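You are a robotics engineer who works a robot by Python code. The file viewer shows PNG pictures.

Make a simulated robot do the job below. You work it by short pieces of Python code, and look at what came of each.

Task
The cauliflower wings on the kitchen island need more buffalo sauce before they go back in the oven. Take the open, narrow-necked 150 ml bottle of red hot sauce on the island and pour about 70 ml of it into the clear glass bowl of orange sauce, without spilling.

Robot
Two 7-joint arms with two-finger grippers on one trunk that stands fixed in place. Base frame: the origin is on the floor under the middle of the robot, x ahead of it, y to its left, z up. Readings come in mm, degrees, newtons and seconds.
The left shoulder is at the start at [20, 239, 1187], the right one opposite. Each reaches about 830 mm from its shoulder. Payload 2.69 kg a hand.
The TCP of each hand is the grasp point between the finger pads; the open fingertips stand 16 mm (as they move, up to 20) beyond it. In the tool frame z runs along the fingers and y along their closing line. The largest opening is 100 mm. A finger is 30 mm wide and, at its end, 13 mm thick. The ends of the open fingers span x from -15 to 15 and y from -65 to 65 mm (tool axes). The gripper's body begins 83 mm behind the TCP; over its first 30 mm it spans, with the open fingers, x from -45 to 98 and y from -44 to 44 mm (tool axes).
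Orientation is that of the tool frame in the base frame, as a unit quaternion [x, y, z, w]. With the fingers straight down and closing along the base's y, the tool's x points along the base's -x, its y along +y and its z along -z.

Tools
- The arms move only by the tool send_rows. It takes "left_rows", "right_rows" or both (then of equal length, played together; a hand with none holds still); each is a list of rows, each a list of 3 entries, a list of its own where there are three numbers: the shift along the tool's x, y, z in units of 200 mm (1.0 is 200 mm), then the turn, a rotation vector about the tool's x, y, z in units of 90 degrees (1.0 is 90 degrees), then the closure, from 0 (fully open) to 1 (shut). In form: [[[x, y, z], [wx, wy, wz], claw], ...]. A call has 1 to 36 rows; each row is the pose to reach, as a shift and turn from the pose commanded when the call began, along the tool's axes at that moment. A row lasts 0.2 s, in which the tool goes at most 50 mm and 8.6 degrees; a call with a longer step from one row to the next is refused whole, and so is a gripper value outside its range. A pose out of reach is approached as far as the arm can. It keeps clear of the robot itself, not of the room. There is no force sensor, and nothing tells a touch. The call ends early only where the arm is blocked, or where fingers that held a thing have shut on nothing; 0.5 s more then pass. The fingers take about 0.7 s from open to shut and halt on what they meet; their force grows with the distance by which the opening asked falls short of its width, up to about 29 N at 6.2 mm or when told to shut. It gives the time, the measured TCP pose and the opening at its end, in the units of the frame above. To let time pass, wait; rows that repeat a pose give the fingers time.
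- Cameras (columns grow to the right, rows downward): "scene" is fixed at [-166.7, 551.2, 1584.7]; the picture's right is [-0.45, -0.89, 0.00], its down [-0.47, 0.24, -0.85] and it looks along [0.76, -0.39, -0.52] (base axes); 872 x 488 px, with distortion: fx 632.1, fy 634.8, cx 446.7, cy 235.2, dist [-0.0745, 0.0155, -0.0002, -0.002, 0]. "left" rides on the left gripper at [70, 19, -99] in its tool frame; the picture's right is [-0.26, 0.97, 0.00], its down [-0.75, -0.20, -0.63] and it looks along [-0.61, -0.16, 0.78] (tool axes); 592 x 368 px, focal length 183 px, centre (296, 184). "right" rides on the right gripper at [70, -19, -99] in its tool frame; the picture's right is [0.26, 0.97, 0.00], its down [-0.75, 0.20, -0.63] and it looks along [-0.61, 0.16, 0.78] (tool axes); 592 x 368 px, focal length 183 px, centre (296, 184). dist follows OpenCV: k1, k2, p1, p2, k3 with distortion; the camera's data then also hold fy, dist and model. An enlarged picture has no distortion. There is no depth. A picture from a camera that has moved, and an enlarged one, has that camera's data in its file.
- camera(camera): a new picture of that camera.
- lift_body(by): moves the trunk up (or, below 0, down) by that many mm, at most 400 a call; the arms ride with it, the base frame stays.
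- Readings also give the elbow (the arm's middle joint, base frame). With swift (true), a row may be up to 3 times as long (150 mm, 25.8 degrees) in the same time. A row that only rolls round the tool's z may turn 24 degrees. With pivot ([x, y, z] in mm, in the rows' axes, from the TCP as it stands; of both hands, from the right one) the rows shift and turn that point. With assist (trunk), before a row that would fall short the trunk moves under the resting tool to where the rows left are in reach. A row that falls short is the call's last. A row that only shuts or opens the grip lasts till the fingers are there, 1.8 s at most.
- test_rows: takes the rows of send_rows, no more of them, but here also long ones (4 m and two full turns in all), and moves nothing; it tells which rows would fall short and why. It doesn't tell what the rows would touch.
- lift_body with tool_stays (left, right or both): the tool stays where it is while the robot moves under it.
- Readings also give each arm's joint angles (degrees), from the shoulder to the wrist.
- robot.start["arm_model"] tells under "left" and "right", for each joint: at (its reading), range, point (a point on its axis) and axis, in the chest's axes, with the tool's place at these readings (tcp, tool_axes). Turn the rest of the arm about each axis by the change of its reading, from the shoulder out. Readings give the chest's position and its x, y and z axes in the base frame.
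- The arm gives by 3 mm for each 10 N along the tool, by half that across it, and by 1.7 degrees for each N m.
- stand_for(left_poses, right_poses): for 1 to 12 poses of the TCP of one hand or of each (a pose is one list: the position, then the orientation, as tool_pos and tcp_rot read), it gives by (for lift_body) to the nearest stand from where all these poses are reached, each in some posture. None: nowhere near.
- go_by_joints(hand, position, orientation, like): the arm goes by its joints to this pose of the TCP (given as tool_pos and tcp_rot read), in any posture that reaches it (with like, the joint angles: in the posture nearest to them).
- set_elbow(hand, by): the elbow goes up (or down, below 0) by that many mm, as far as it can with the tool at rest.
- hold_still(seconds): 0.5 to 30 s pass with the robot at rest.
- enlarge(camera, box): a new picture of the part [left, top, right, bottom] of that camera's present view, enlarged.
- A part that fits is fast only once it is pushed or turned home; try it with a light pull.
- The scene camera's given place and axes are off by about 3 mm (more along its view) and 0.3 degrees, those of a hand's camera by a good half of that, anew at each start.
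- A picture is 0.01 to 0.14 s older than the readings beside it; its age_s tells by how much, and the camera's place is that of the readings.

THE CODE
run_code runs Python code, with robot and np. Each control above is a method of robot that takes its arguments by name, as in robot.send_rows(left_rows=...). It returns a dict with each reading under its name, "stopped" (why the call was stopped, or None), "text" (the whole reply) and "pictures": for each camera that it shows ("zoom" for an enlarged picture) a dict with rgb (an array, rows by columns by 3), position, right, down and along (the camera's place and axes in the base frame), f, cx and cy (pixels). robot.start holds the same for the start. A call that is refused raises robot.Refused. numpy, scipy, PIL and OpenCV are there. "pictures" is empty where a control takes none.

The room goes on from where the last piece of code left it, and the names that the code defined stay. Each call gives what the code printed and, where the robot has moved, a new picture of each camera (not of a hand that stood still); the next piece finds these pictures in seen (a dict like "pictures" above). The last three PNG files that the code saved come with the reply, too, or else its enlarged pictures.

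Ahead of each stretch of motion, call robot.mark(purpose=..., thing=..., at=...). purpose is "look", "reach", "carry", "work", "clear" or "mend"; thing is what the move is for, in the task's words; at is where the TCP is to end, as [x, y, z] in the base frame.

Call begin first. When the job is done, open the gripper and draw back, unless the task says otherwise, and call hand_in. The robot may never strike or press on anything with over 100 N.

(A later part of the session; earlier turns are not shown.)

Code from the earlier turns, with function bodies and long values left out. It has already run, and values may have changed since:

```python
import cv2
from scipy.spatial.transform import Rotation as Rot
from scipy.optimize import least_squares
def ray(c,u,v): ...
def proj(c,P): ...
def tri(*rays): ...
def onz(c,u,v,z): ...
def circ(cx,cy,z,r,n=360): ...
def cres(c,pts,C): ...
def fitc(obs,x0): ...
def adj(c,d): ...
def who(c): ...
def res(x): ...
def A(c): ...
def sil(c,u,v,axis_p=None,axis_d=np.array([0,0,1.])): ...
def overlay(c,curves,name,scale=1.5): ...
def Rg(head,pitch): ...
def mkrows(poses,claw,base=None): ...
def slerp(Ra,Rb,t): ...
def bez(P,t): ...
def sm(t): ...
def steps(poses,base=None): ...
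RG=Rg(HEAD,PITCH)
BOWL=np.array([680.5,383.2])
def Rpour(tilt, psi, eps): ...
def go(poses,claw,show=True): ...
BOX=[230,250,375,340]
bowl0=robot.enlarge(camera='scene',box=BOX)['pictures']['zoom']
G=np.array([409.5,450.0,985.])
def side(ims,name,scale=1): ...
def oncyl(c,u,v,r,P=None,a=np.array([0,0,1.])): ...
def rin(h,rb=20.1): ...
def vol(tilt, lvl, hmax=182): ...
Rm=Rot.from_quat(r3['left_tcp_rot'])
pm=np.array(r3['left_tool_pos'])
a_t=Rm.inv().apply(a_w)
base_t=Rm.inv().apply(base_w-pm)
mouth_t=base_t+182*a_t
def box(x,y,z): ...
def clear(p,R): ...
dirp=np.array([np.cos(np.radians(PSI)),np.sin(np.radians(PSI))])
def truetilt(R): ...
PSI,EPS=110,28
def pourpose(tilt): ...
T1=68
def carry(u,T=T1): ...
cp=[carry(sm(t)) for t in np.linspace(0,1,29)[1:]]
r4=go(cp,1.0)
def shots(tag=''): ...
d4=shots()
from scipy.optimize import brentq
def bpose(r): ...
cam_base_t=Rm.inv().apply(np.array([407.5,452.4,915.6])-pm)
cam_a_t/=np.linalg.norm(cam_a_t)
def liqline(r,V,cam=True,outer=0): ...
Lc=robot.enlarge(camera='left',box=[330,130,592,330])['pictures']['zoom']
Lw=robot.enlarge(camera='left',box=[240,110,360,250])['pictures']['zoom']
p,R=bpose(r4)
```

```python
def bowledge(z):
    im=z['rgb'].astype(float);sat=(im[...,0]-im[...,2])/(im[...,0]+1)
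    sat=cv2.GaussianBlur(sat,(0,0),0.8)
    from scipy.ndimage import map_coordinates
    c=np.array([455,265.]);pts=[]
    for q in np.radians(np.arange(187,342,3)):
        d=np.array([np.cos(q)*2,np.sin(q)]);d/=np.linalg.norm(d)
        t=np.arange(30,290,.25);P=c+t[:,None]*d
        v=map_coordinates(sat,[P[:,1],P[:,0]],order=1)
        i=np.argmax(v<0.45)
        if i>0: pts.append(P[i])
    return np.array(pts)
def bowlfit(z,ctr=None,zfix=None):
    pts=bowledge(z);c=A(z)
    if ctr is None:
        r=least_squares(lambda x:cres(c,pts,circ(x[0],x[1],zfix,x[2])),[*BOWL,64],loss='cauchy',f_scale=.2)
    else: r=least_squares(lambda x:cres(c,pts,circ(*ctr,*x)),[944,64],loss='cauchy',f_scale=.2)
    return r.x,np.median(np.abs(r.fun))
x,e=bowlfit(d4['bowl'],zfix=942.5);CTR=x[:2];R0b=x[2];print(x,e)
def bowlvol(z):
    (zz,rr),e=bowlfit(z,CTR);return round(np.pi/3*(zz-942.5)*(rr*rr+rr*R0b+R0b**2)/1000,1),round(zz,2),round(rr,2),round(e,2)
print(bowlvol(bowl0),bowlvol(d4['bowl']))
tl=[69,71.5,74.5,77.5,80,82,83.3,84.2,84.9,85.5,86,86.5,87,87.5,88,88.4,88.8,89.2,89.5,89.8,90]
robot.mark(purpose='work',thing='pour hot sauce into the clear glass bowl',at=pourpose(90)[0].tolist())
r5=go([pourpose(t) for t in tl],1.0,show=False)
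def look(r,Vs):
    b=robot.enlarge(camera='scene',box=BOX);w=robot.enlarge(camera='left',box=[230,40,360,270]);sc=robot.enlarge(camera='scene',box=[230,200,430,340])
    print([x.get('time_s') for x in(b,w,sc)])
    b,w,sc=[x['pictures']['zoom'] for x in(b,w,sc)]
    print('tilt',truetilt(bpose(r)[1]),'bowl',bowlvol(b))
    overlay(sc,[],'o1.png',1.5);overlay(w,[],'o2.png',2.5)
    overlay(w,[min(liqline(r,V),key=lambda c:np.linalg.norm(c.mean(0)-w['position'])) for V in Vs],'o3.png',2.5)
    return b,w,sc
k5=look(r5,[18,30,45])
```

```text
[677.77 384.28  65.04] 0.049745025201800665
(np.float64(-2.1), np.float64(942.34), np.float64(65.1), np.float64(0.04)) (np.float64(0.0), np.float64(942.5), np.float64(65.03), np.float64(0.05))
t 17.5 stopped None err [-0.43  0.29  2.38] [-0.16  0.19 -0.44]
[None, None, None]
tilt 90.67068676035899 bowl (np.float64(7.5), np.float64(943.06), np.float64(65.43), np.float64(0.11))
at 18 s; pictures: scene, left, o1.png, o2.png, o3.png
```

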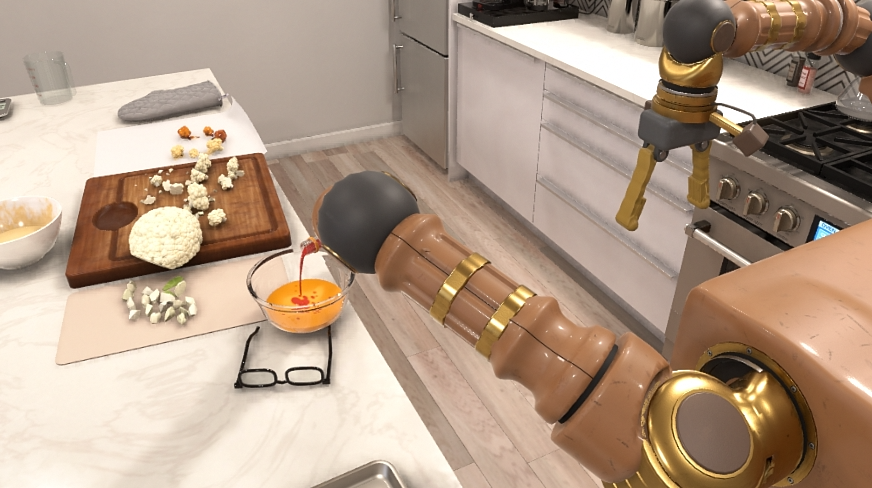

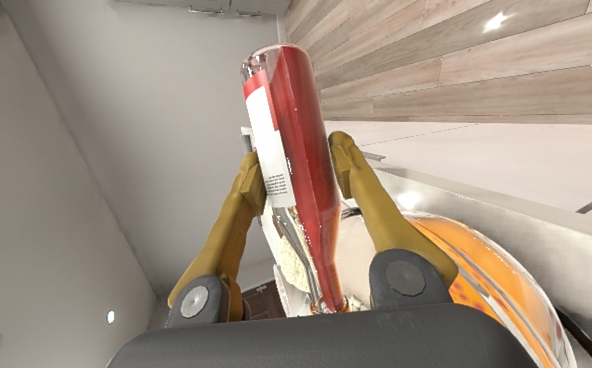

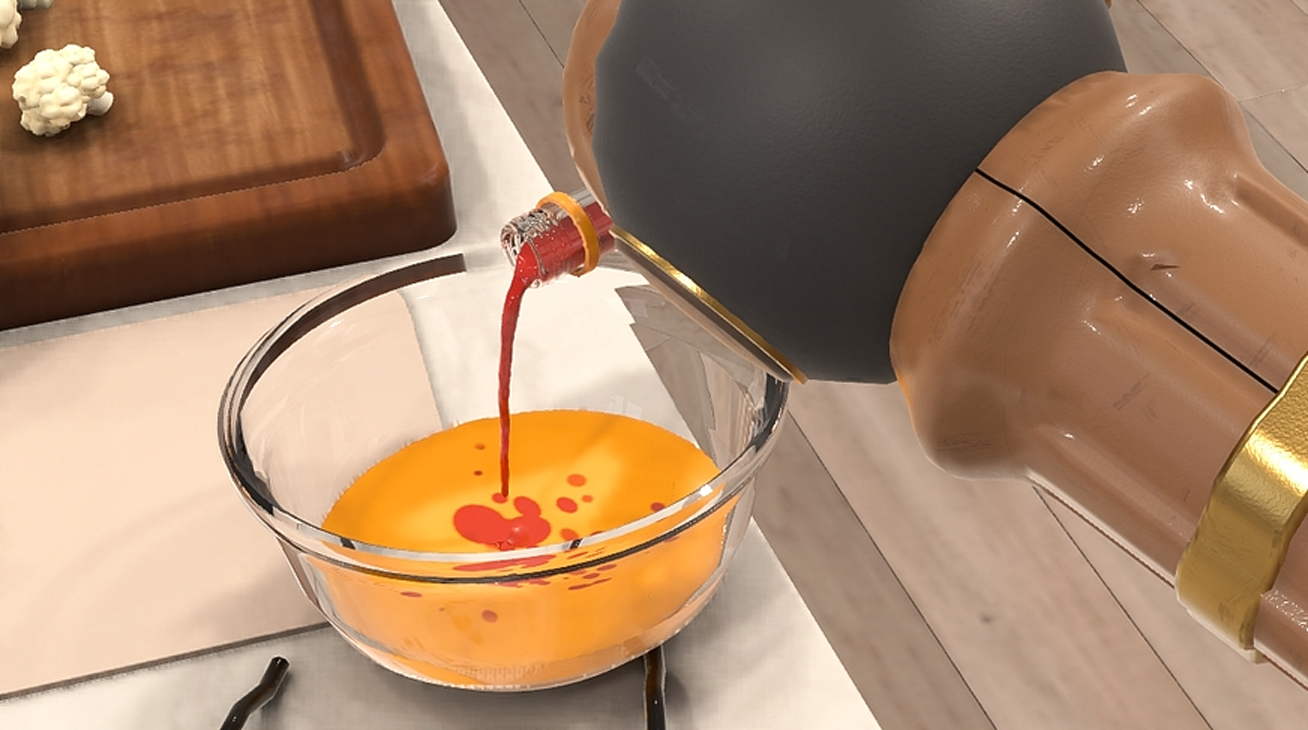

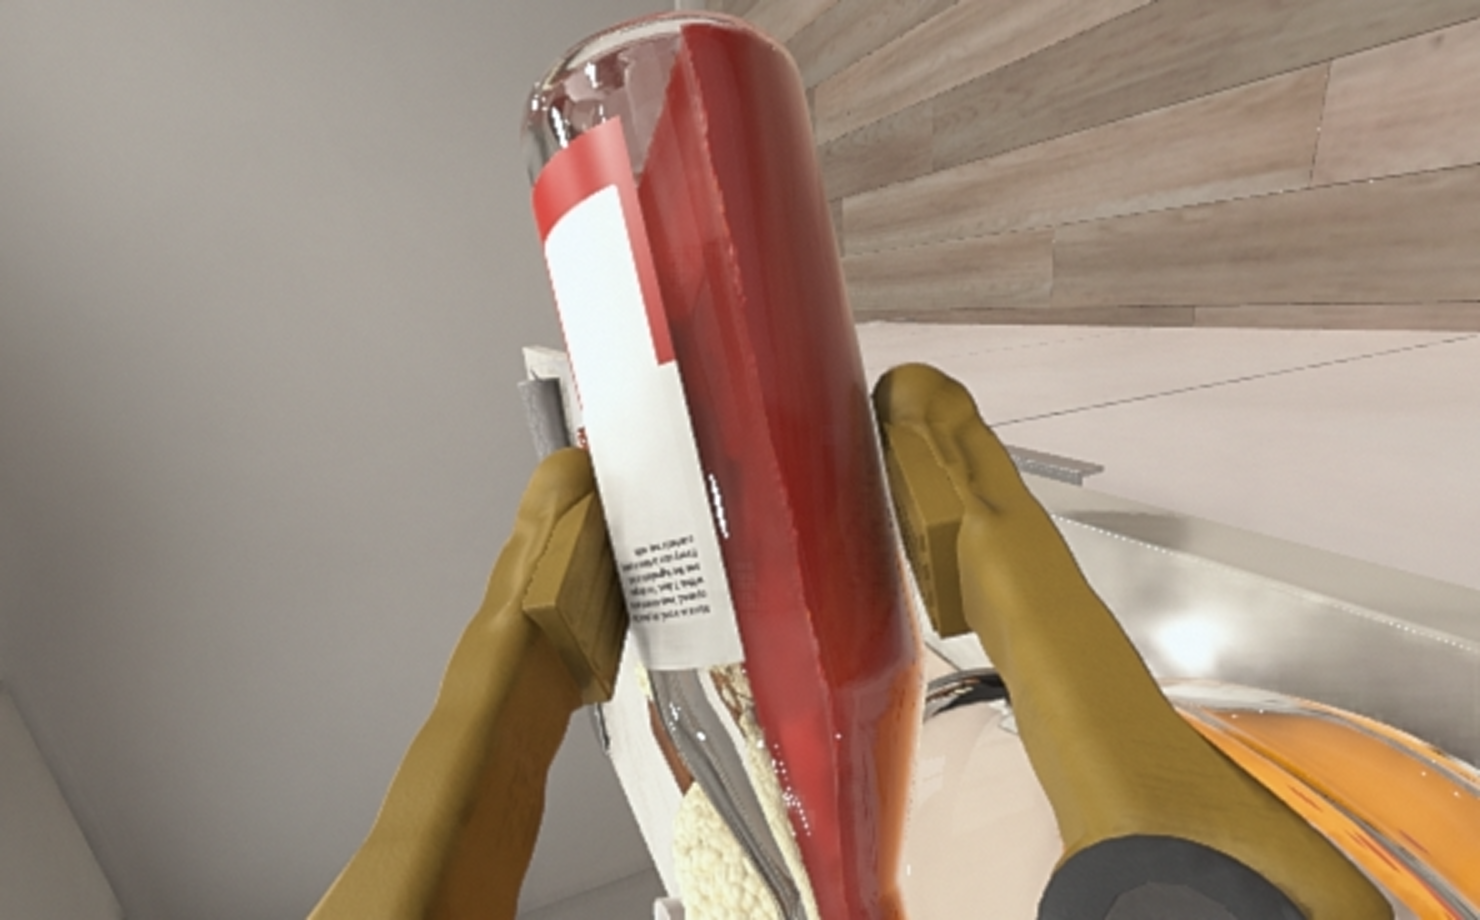

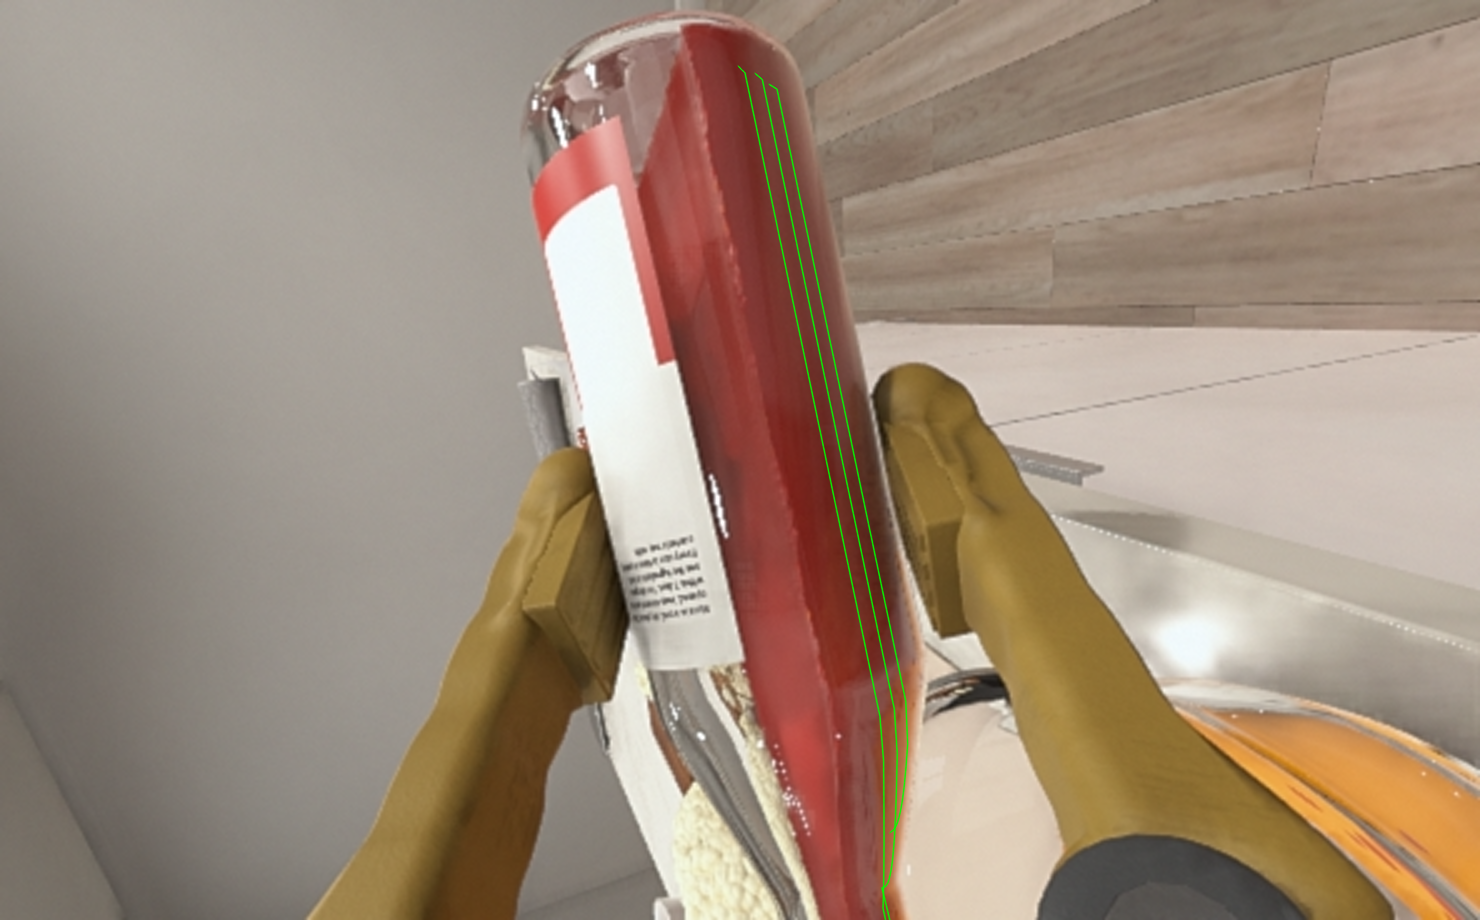

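```python
print(r5['text'])
r6=robot.hold_still(seconds=2.0);print(r6['time_s'],r6['left_elbow'])
k6=look(r6,[30,45,60,75])
```

```text
time_s: 17.5
left_tool_pos: [724.5, 266.9, 1045.0]
left_tcp_rot: [-0.58, 0.598, -0.494, 0.251]
left_width: 44.2
left_joint angles: [118.4, 29.8, 24.4, 79.2, 134.0, -16.1, -74.0]
left_elbow: [282.5, 387.7, 1296.9]
right_tool_pos: [299.1, 20.1, 1228.8]
right_tcp_rot: [0.0, 1.0, -0.002, -0.001]
right_width: 100.1
right_joint angles: [132.8, 11.8, 91.9, 100.6, 132.3, 92.4, -89.5]
right_elbow: [256.5, -276.5, 1404.8]
left joints allow a turn about the tool's z of: [160.0, -290.0]
trunk travel left (down, up): [-414.0, 276.0]
chest position: [21.4, 1.2, 1185.2]
chest axes: [[0.9998, 0.0, -0.0175], [0.0, 1.0, -0.0003], [0.0175, 0.0003, 0.9998]]
23.5 [282.5, 387.7, 1296.9]
[None, None, None]
tilt 90.73367361425758 bowl (np.float64(25.0), np.float64(944.31), np.float64(67.37), np.float64(0.15))
at 24 s; pictures: scene, o1.png, o2.png, o3.png
```

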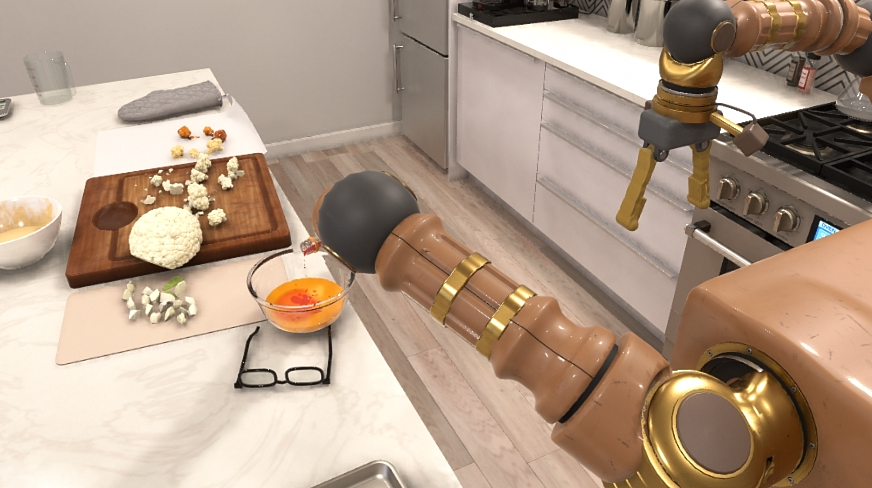

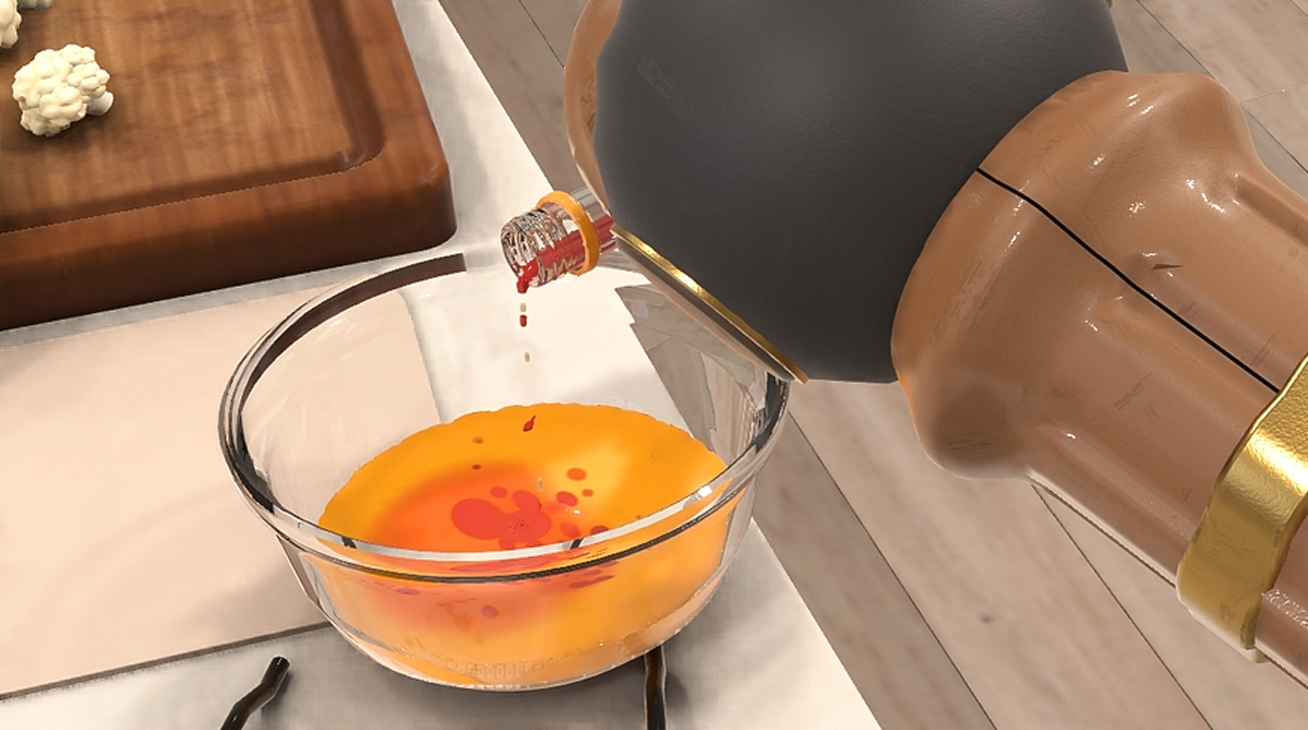

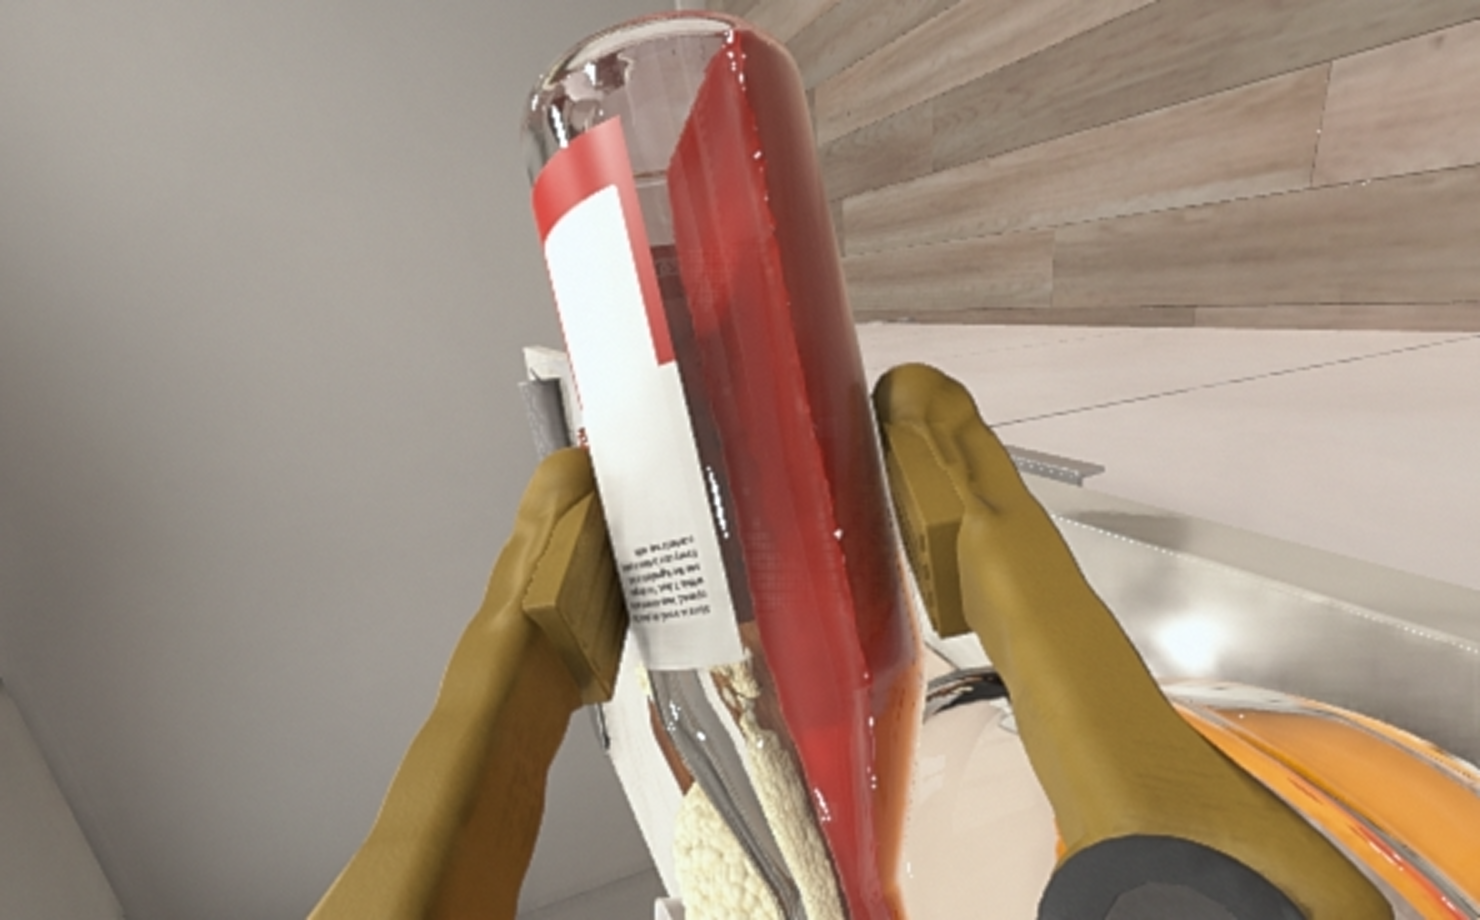

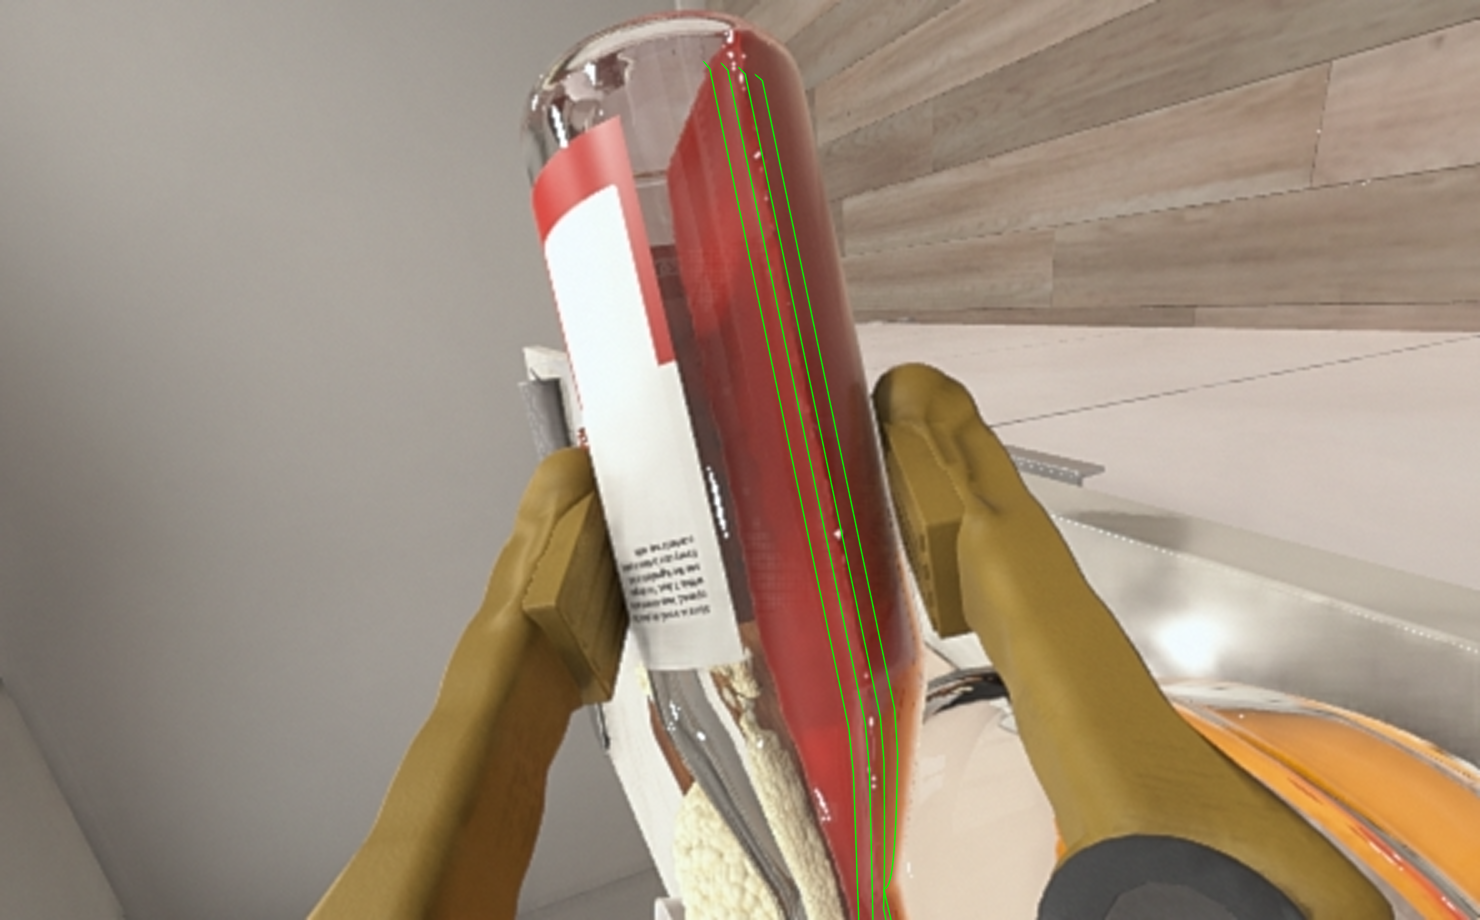

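```python
def pourpose(tilt):
    R=Rpour(tilt,PSI,EPS)
    zz=np.interp(tilt,[60,70,78,84,90,96,104],[1103,1080,1062,1050,1040,1032,1025])
    off=np.interp(tilt,[60,78,96],[-28,-14,-12])
    return np.r_[BOWL+off*dirp,zz]-R.apply(mouth_t),R
robot.mark(purpose='work',thing='pour hot sauce into the clear glass bowl',at=pourpose(94)[0].tolist())
r7=go([pourpose(t) for t in np.linspace(90,94,11)[1:]],1.0,show=False);print(r7['left_elbow'])
k7=look(r7,[18,30,45])
for t in (94,96,98,100,104): print(t,np.array(clear(*pourpose(t))))
```

```text
t 26.2 stopped None err [-0.42 -0.06  1.6 ] [-0.09  0.09 -0.35]
[279.8, 400.4, 1289.0]
[None, None, None]
tilt 94.63805026887027 bowl (np.float64(40.9), np.float64(945.49), np.float64(66.97), np.float64(0.15))
94 [  25.   17. 1018.  995.]
96 [  25.   18. 1019.  996.]
98 [  26.   19. 1019.  998.]
100 [  28.   20. 1017. 1001.]
104 [  30.   21. 1014. 1005.]
at 26 s; pictures: scene, left, o1.png, o2.png, o3.png
```

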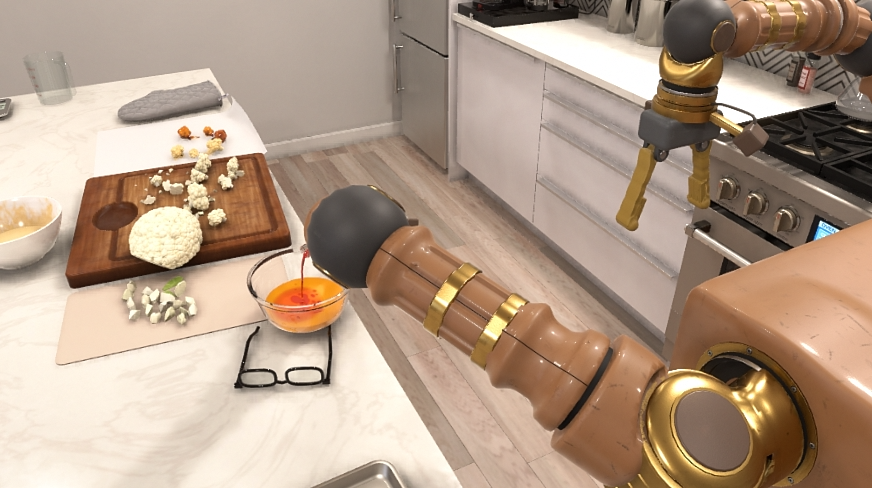

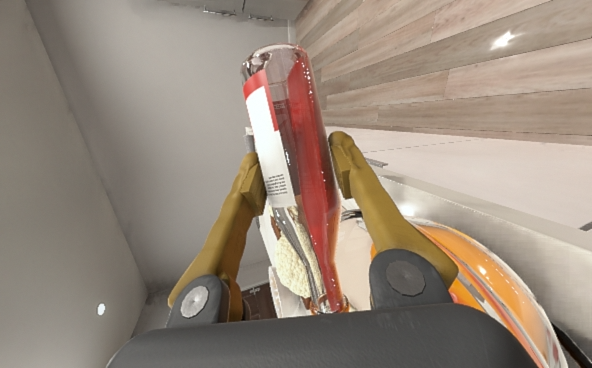

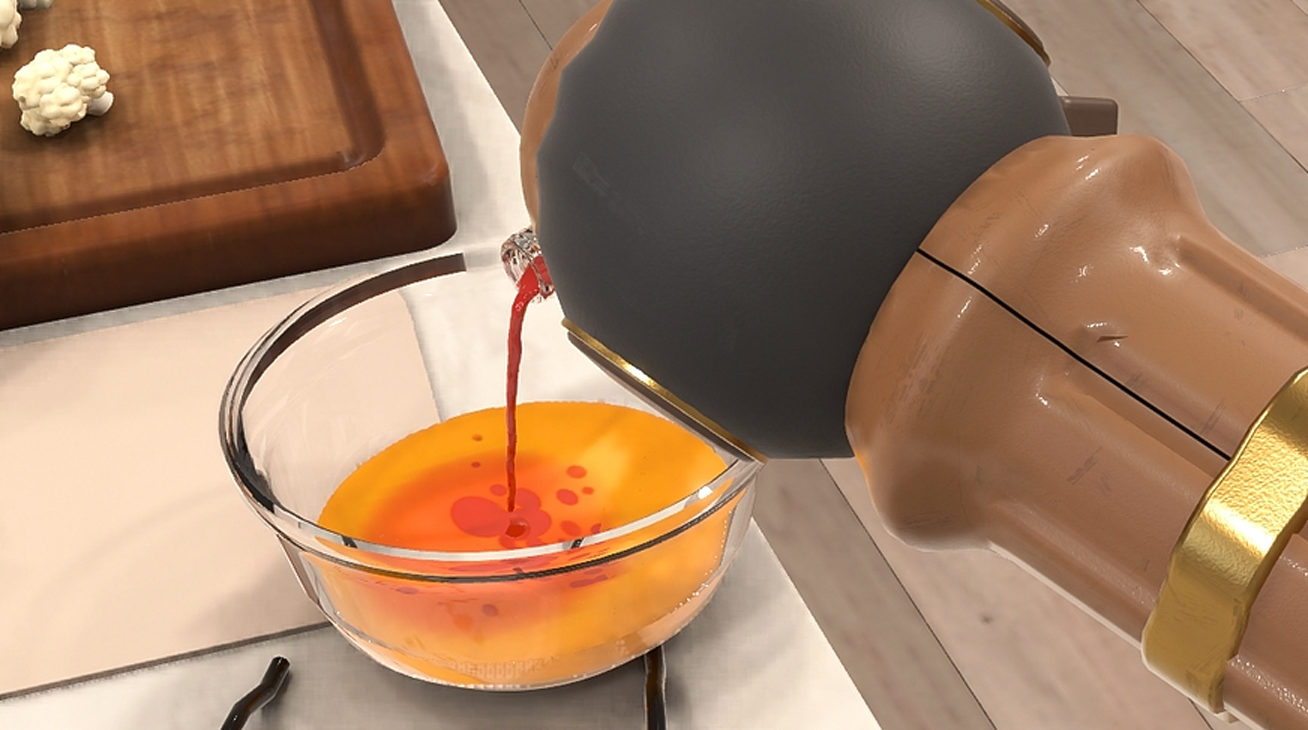

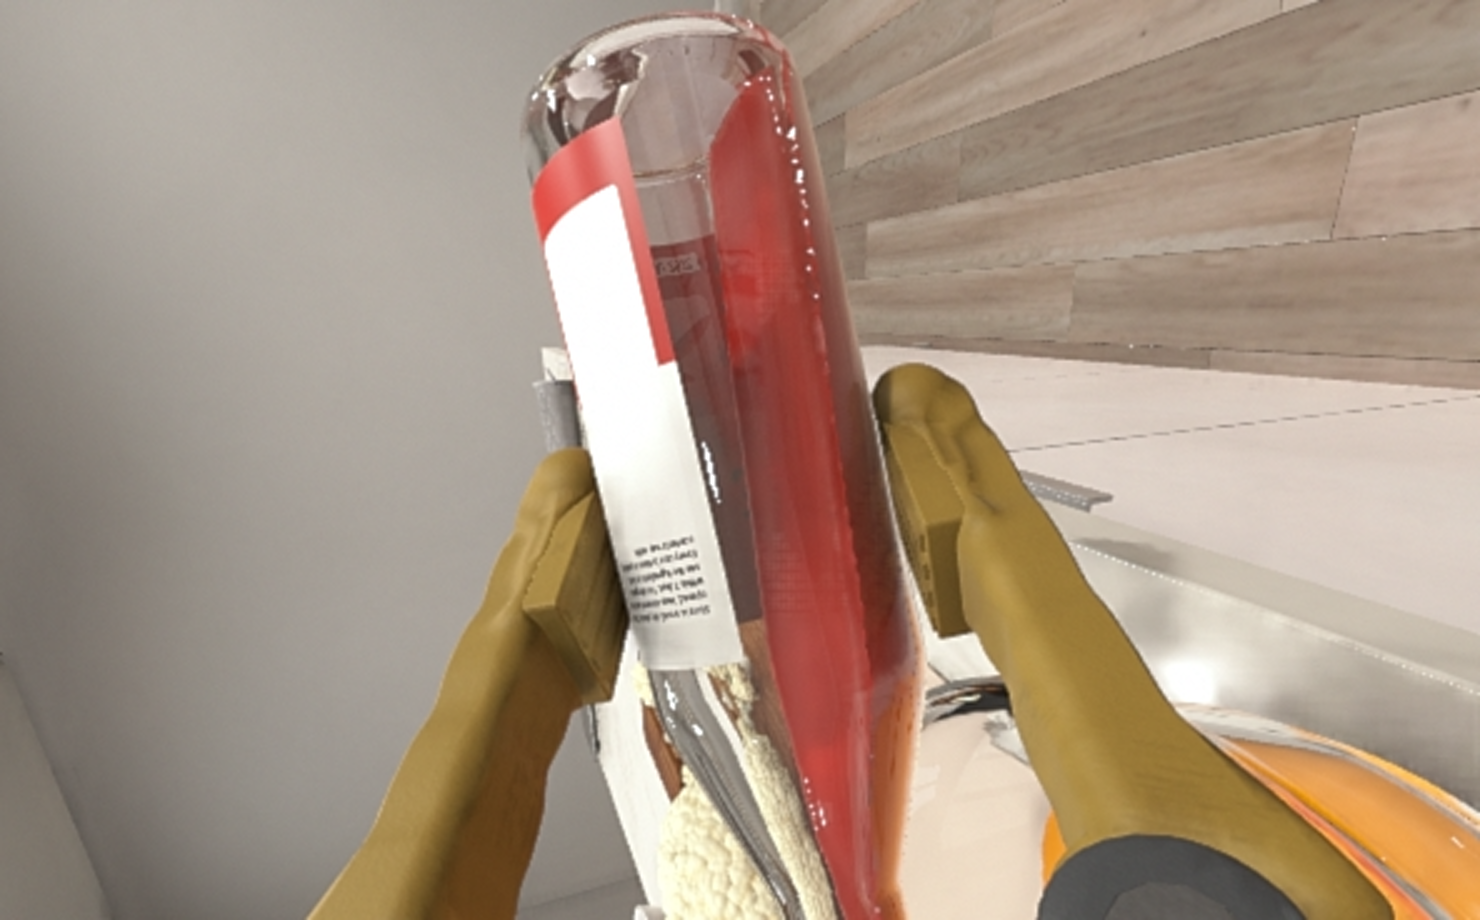

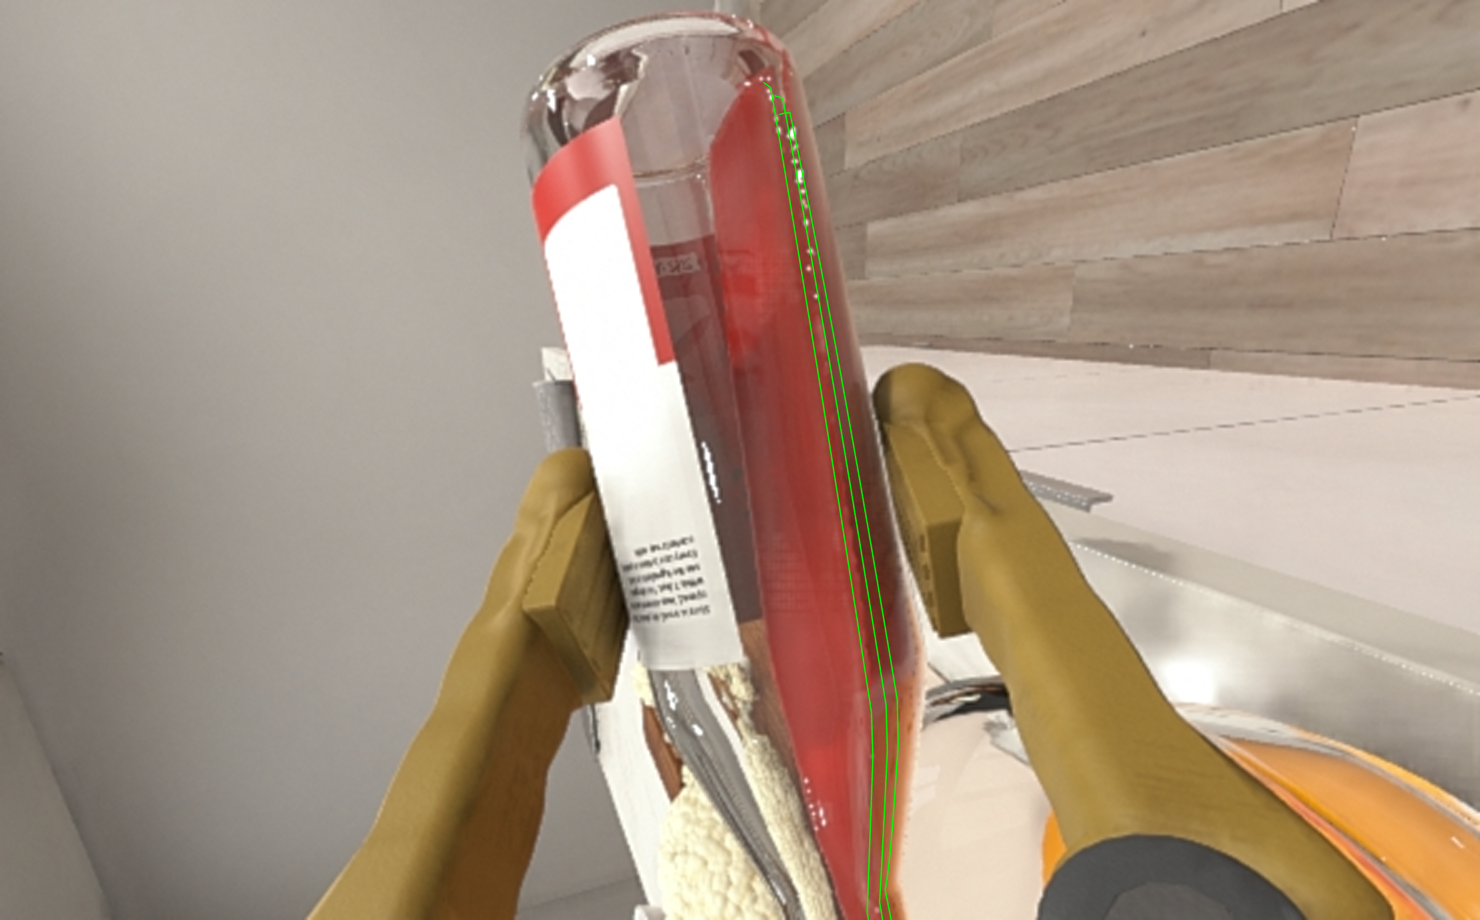

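```python
k8=look(r7,[18,30])
def refr(d,n,eta):
    c=-d@n;k=1-eta*eta*(1-c*c)
    return None if k<0 else eta*d+(eta*c-np.sqrt(k))*n
def hitcyl(o,d,b,a,r,far=False):
    w=o-b;wp=w-(w@a)*a;dp=d-(d@a)*a;aa,bb,cc=dp@dp,2*wp@dp,wp@wp-r*r;D=bb*bb-4*aa*cc
    if D<0:return None,None
    t=(-bb+(1 if far else -1)*np.sqrt(D))/(2*aa);p=o+t*d;n=(p-b)-((p-b)@a)*a
    return p,n/r
def volpx(r,c,u,v,far):
    p,R=bpose(r);a=R.apply(cam_a_t);b=p+R.apply(cam_base_t)
    o,d=ray(c,u,v);o,n=hitcyl(o,d,b,a,23.1);d=refr(d,n,1/1.5);o,n=hitcyl(o,d,b,a,20.1)
    if far: d=refr(d,n,1.5);o,n=hitcyl(o,d,b,a,20.1,True)
    return float(round((o-b)@a)),round(vol(np.degrees(np.arccos(a[2])),o[2]-b[2]),1)
def faredge(c,rows):
    im=cv2.GaussianBlur(c['rgb'].astype(float),(0,0),.7);red=im[...,0]/(im.sum(2)+1);out=[]
    for v in rows:
        u0=int(255+(v-70)*.21)+3;seg=red[v,u0:u0+55];g=np.gradient(seg);i=g.argmax();out.append((u0+i,v))
    return out
for nm,r,k in(('6',r6,k6),('7',r7,k7),('8',r7,k8)):
    e=faredge(k[1],range(80,250,20));print(nm,[int(u) for u,v in e],[volpx(r,k[1],u,v,True) for u,v in e])
print('near5',[volpx(r5,k5[1],u/2.5,v/2.5,False) for u,v in[(706,130),(745,300),(785,490),(815,640)]])
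print('near6',[volpx(r6,k6[1],u/2.5,v/2.5,False) for u,v in[(760,155),(792,305),(832,490),(866,670)]])
print('near4',[volpx(r4,Lw,u/2,v/2,False) for u,v in[(548,215),(620,322),(690,435)]])
```

```text
[None, None, None]
tilt 94.63805026887027 bowl (np.float64(64.5), np.float64(947.23), np.float64(66.74), np.float64(0.13))
6 [268, 281, 276, 290, 321, 289, 294, 298, 302] [(5.0, 50.4), (16.0, 31.3), (24.0, 51.8), (34.0, 30.4), (47.0, 1.7), (52.0, 51.4), (62.0, 49.7), (71.0, 50.4), (81.0, 51.1)]
7 [285, 287, 286, 291, 294, 284, 300, 303, 305] [(8.0, 38.8), (17.0, 40.1), (25.0, 48.3), (35.0, 43.2), (44.0, 42.7), (52.0, 74.7), (63.0, 41.7), (73.0, 41.2), (82.0, 43.3)]
8 [293, 295, 297, 300, 303, 306, 308, 310, 313] [(9.0, 25.2), (18.0, 25.9), (27.0, 26.8), (36.0, 25.9), (45.0, 25.1), (54.0, 24.4), (64.0, 25.5), (73.0, 26.8), (83.0, 26.2)]
near5 [(16.0, 89.3), (38.0, 86.8), (64.0, 86.7), (85.0, 87.9)]
near6 [(19.0, 52.3), (40.0, 51.4), (65.0, 50.1), (91.0, 53.2)]
near4 [(56.0, 89.0), (68.0, 90.1), (81.0, 91.7)]
at 30 s; pictures: o1.png, o2.png, o3.png
```

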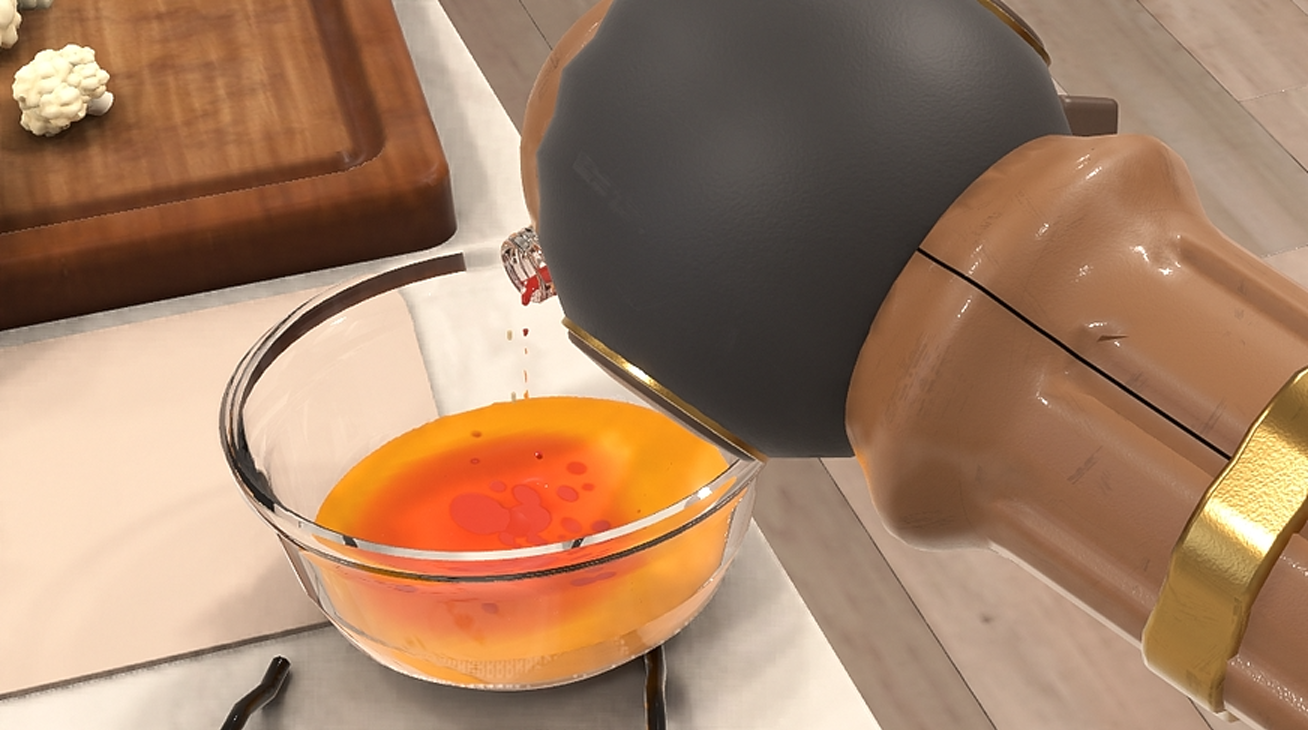

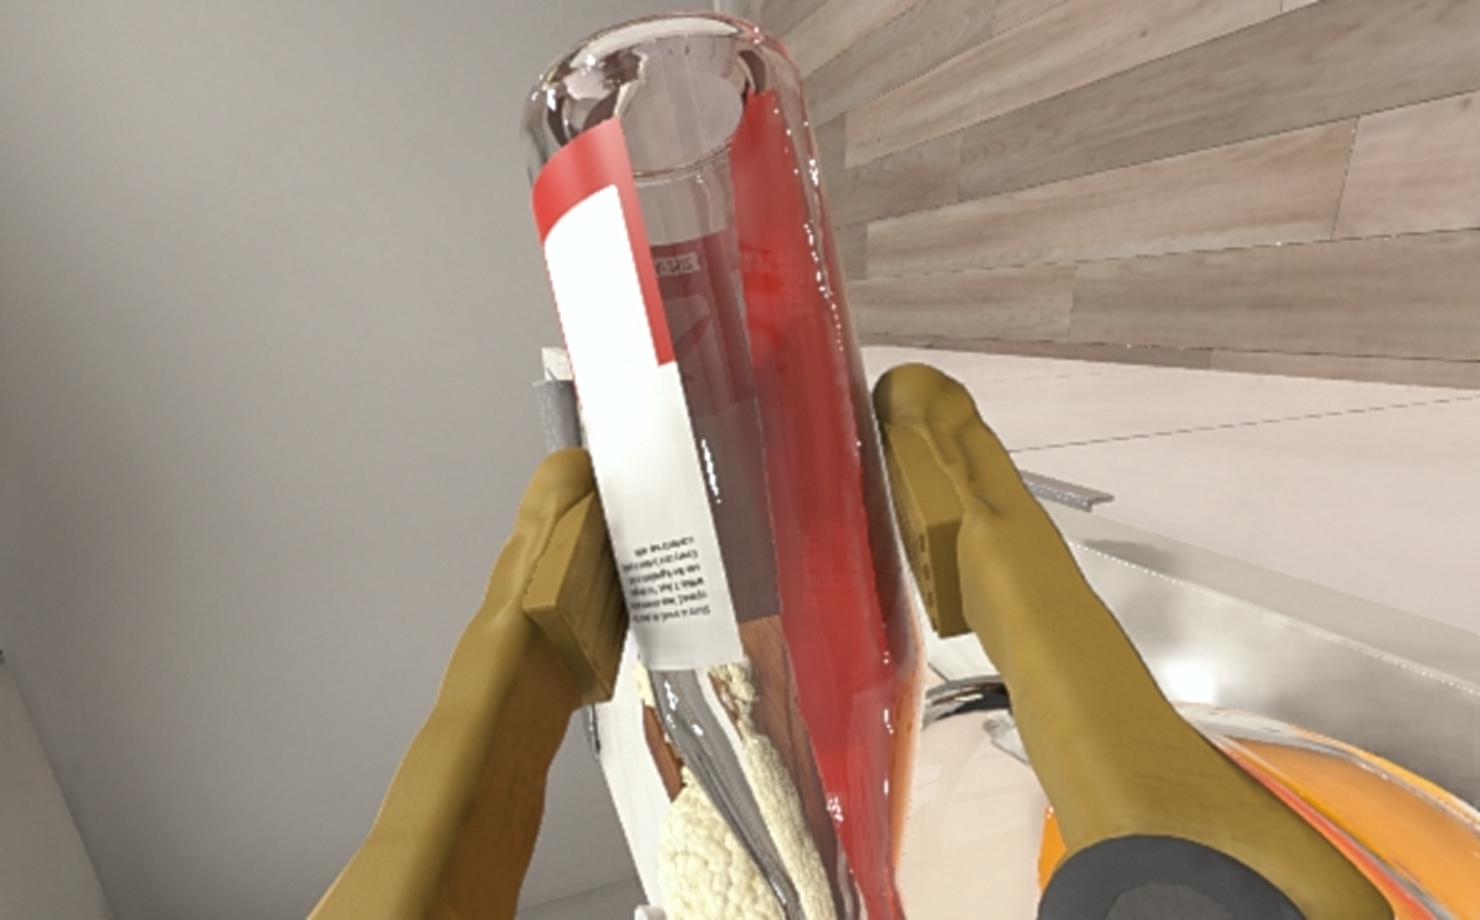

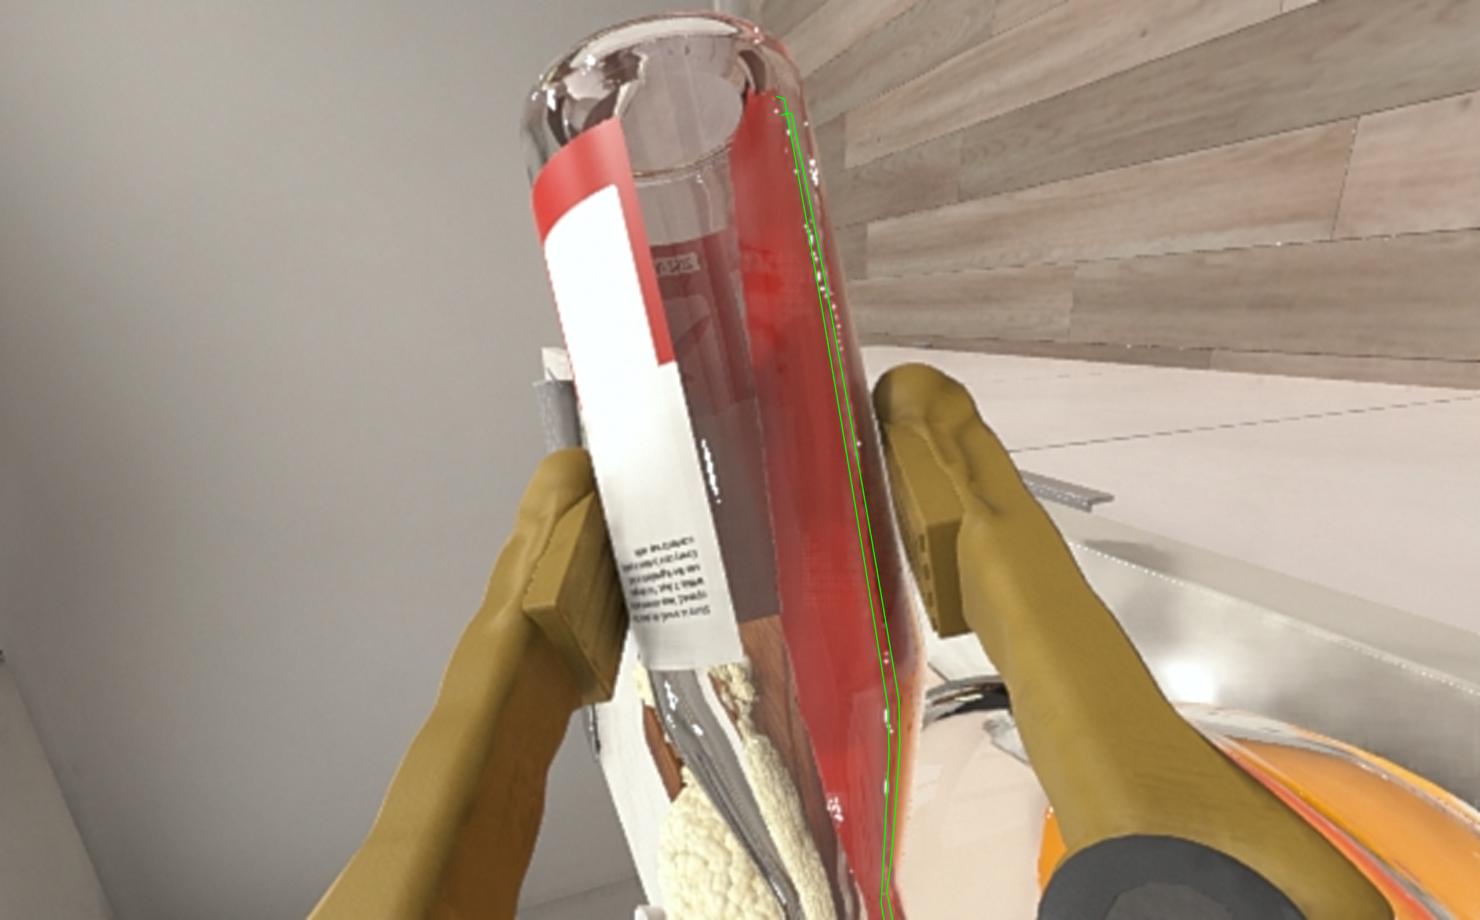

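```python
def left_in(r,w=None):
    w=w or robot.enlarge(camera='left',box=[230,40,360,270])['pictures']['zoom']
    v=[volpx(r,w,u,v,True)[1] for u,v in faredge(w,range(90,250,8))];return float(np.median(v))
v=left_in(r7);print('left now',v)
if v>22:
    r9=go([pourpose(t) for t in np.linspace(94,94.8,9)[1:]],1.0,show=False)
    k9=look(r9,[19]);print('left',left_in(r9,k9[1]))
```

```text
left now 22.1
t 36.4 stopped None err [-2.54  0.41  0.71] [-0.32  0.05 -0.23]
[None, None, None]
tilt 95.66590738179808 bowl (np.float64(72.6), np.float64(947.86), np.float64(66.2), np.float64(0.13))
left 29.35
at 36 s; pictures: scene, o1.png, o2.png, o3.png
```

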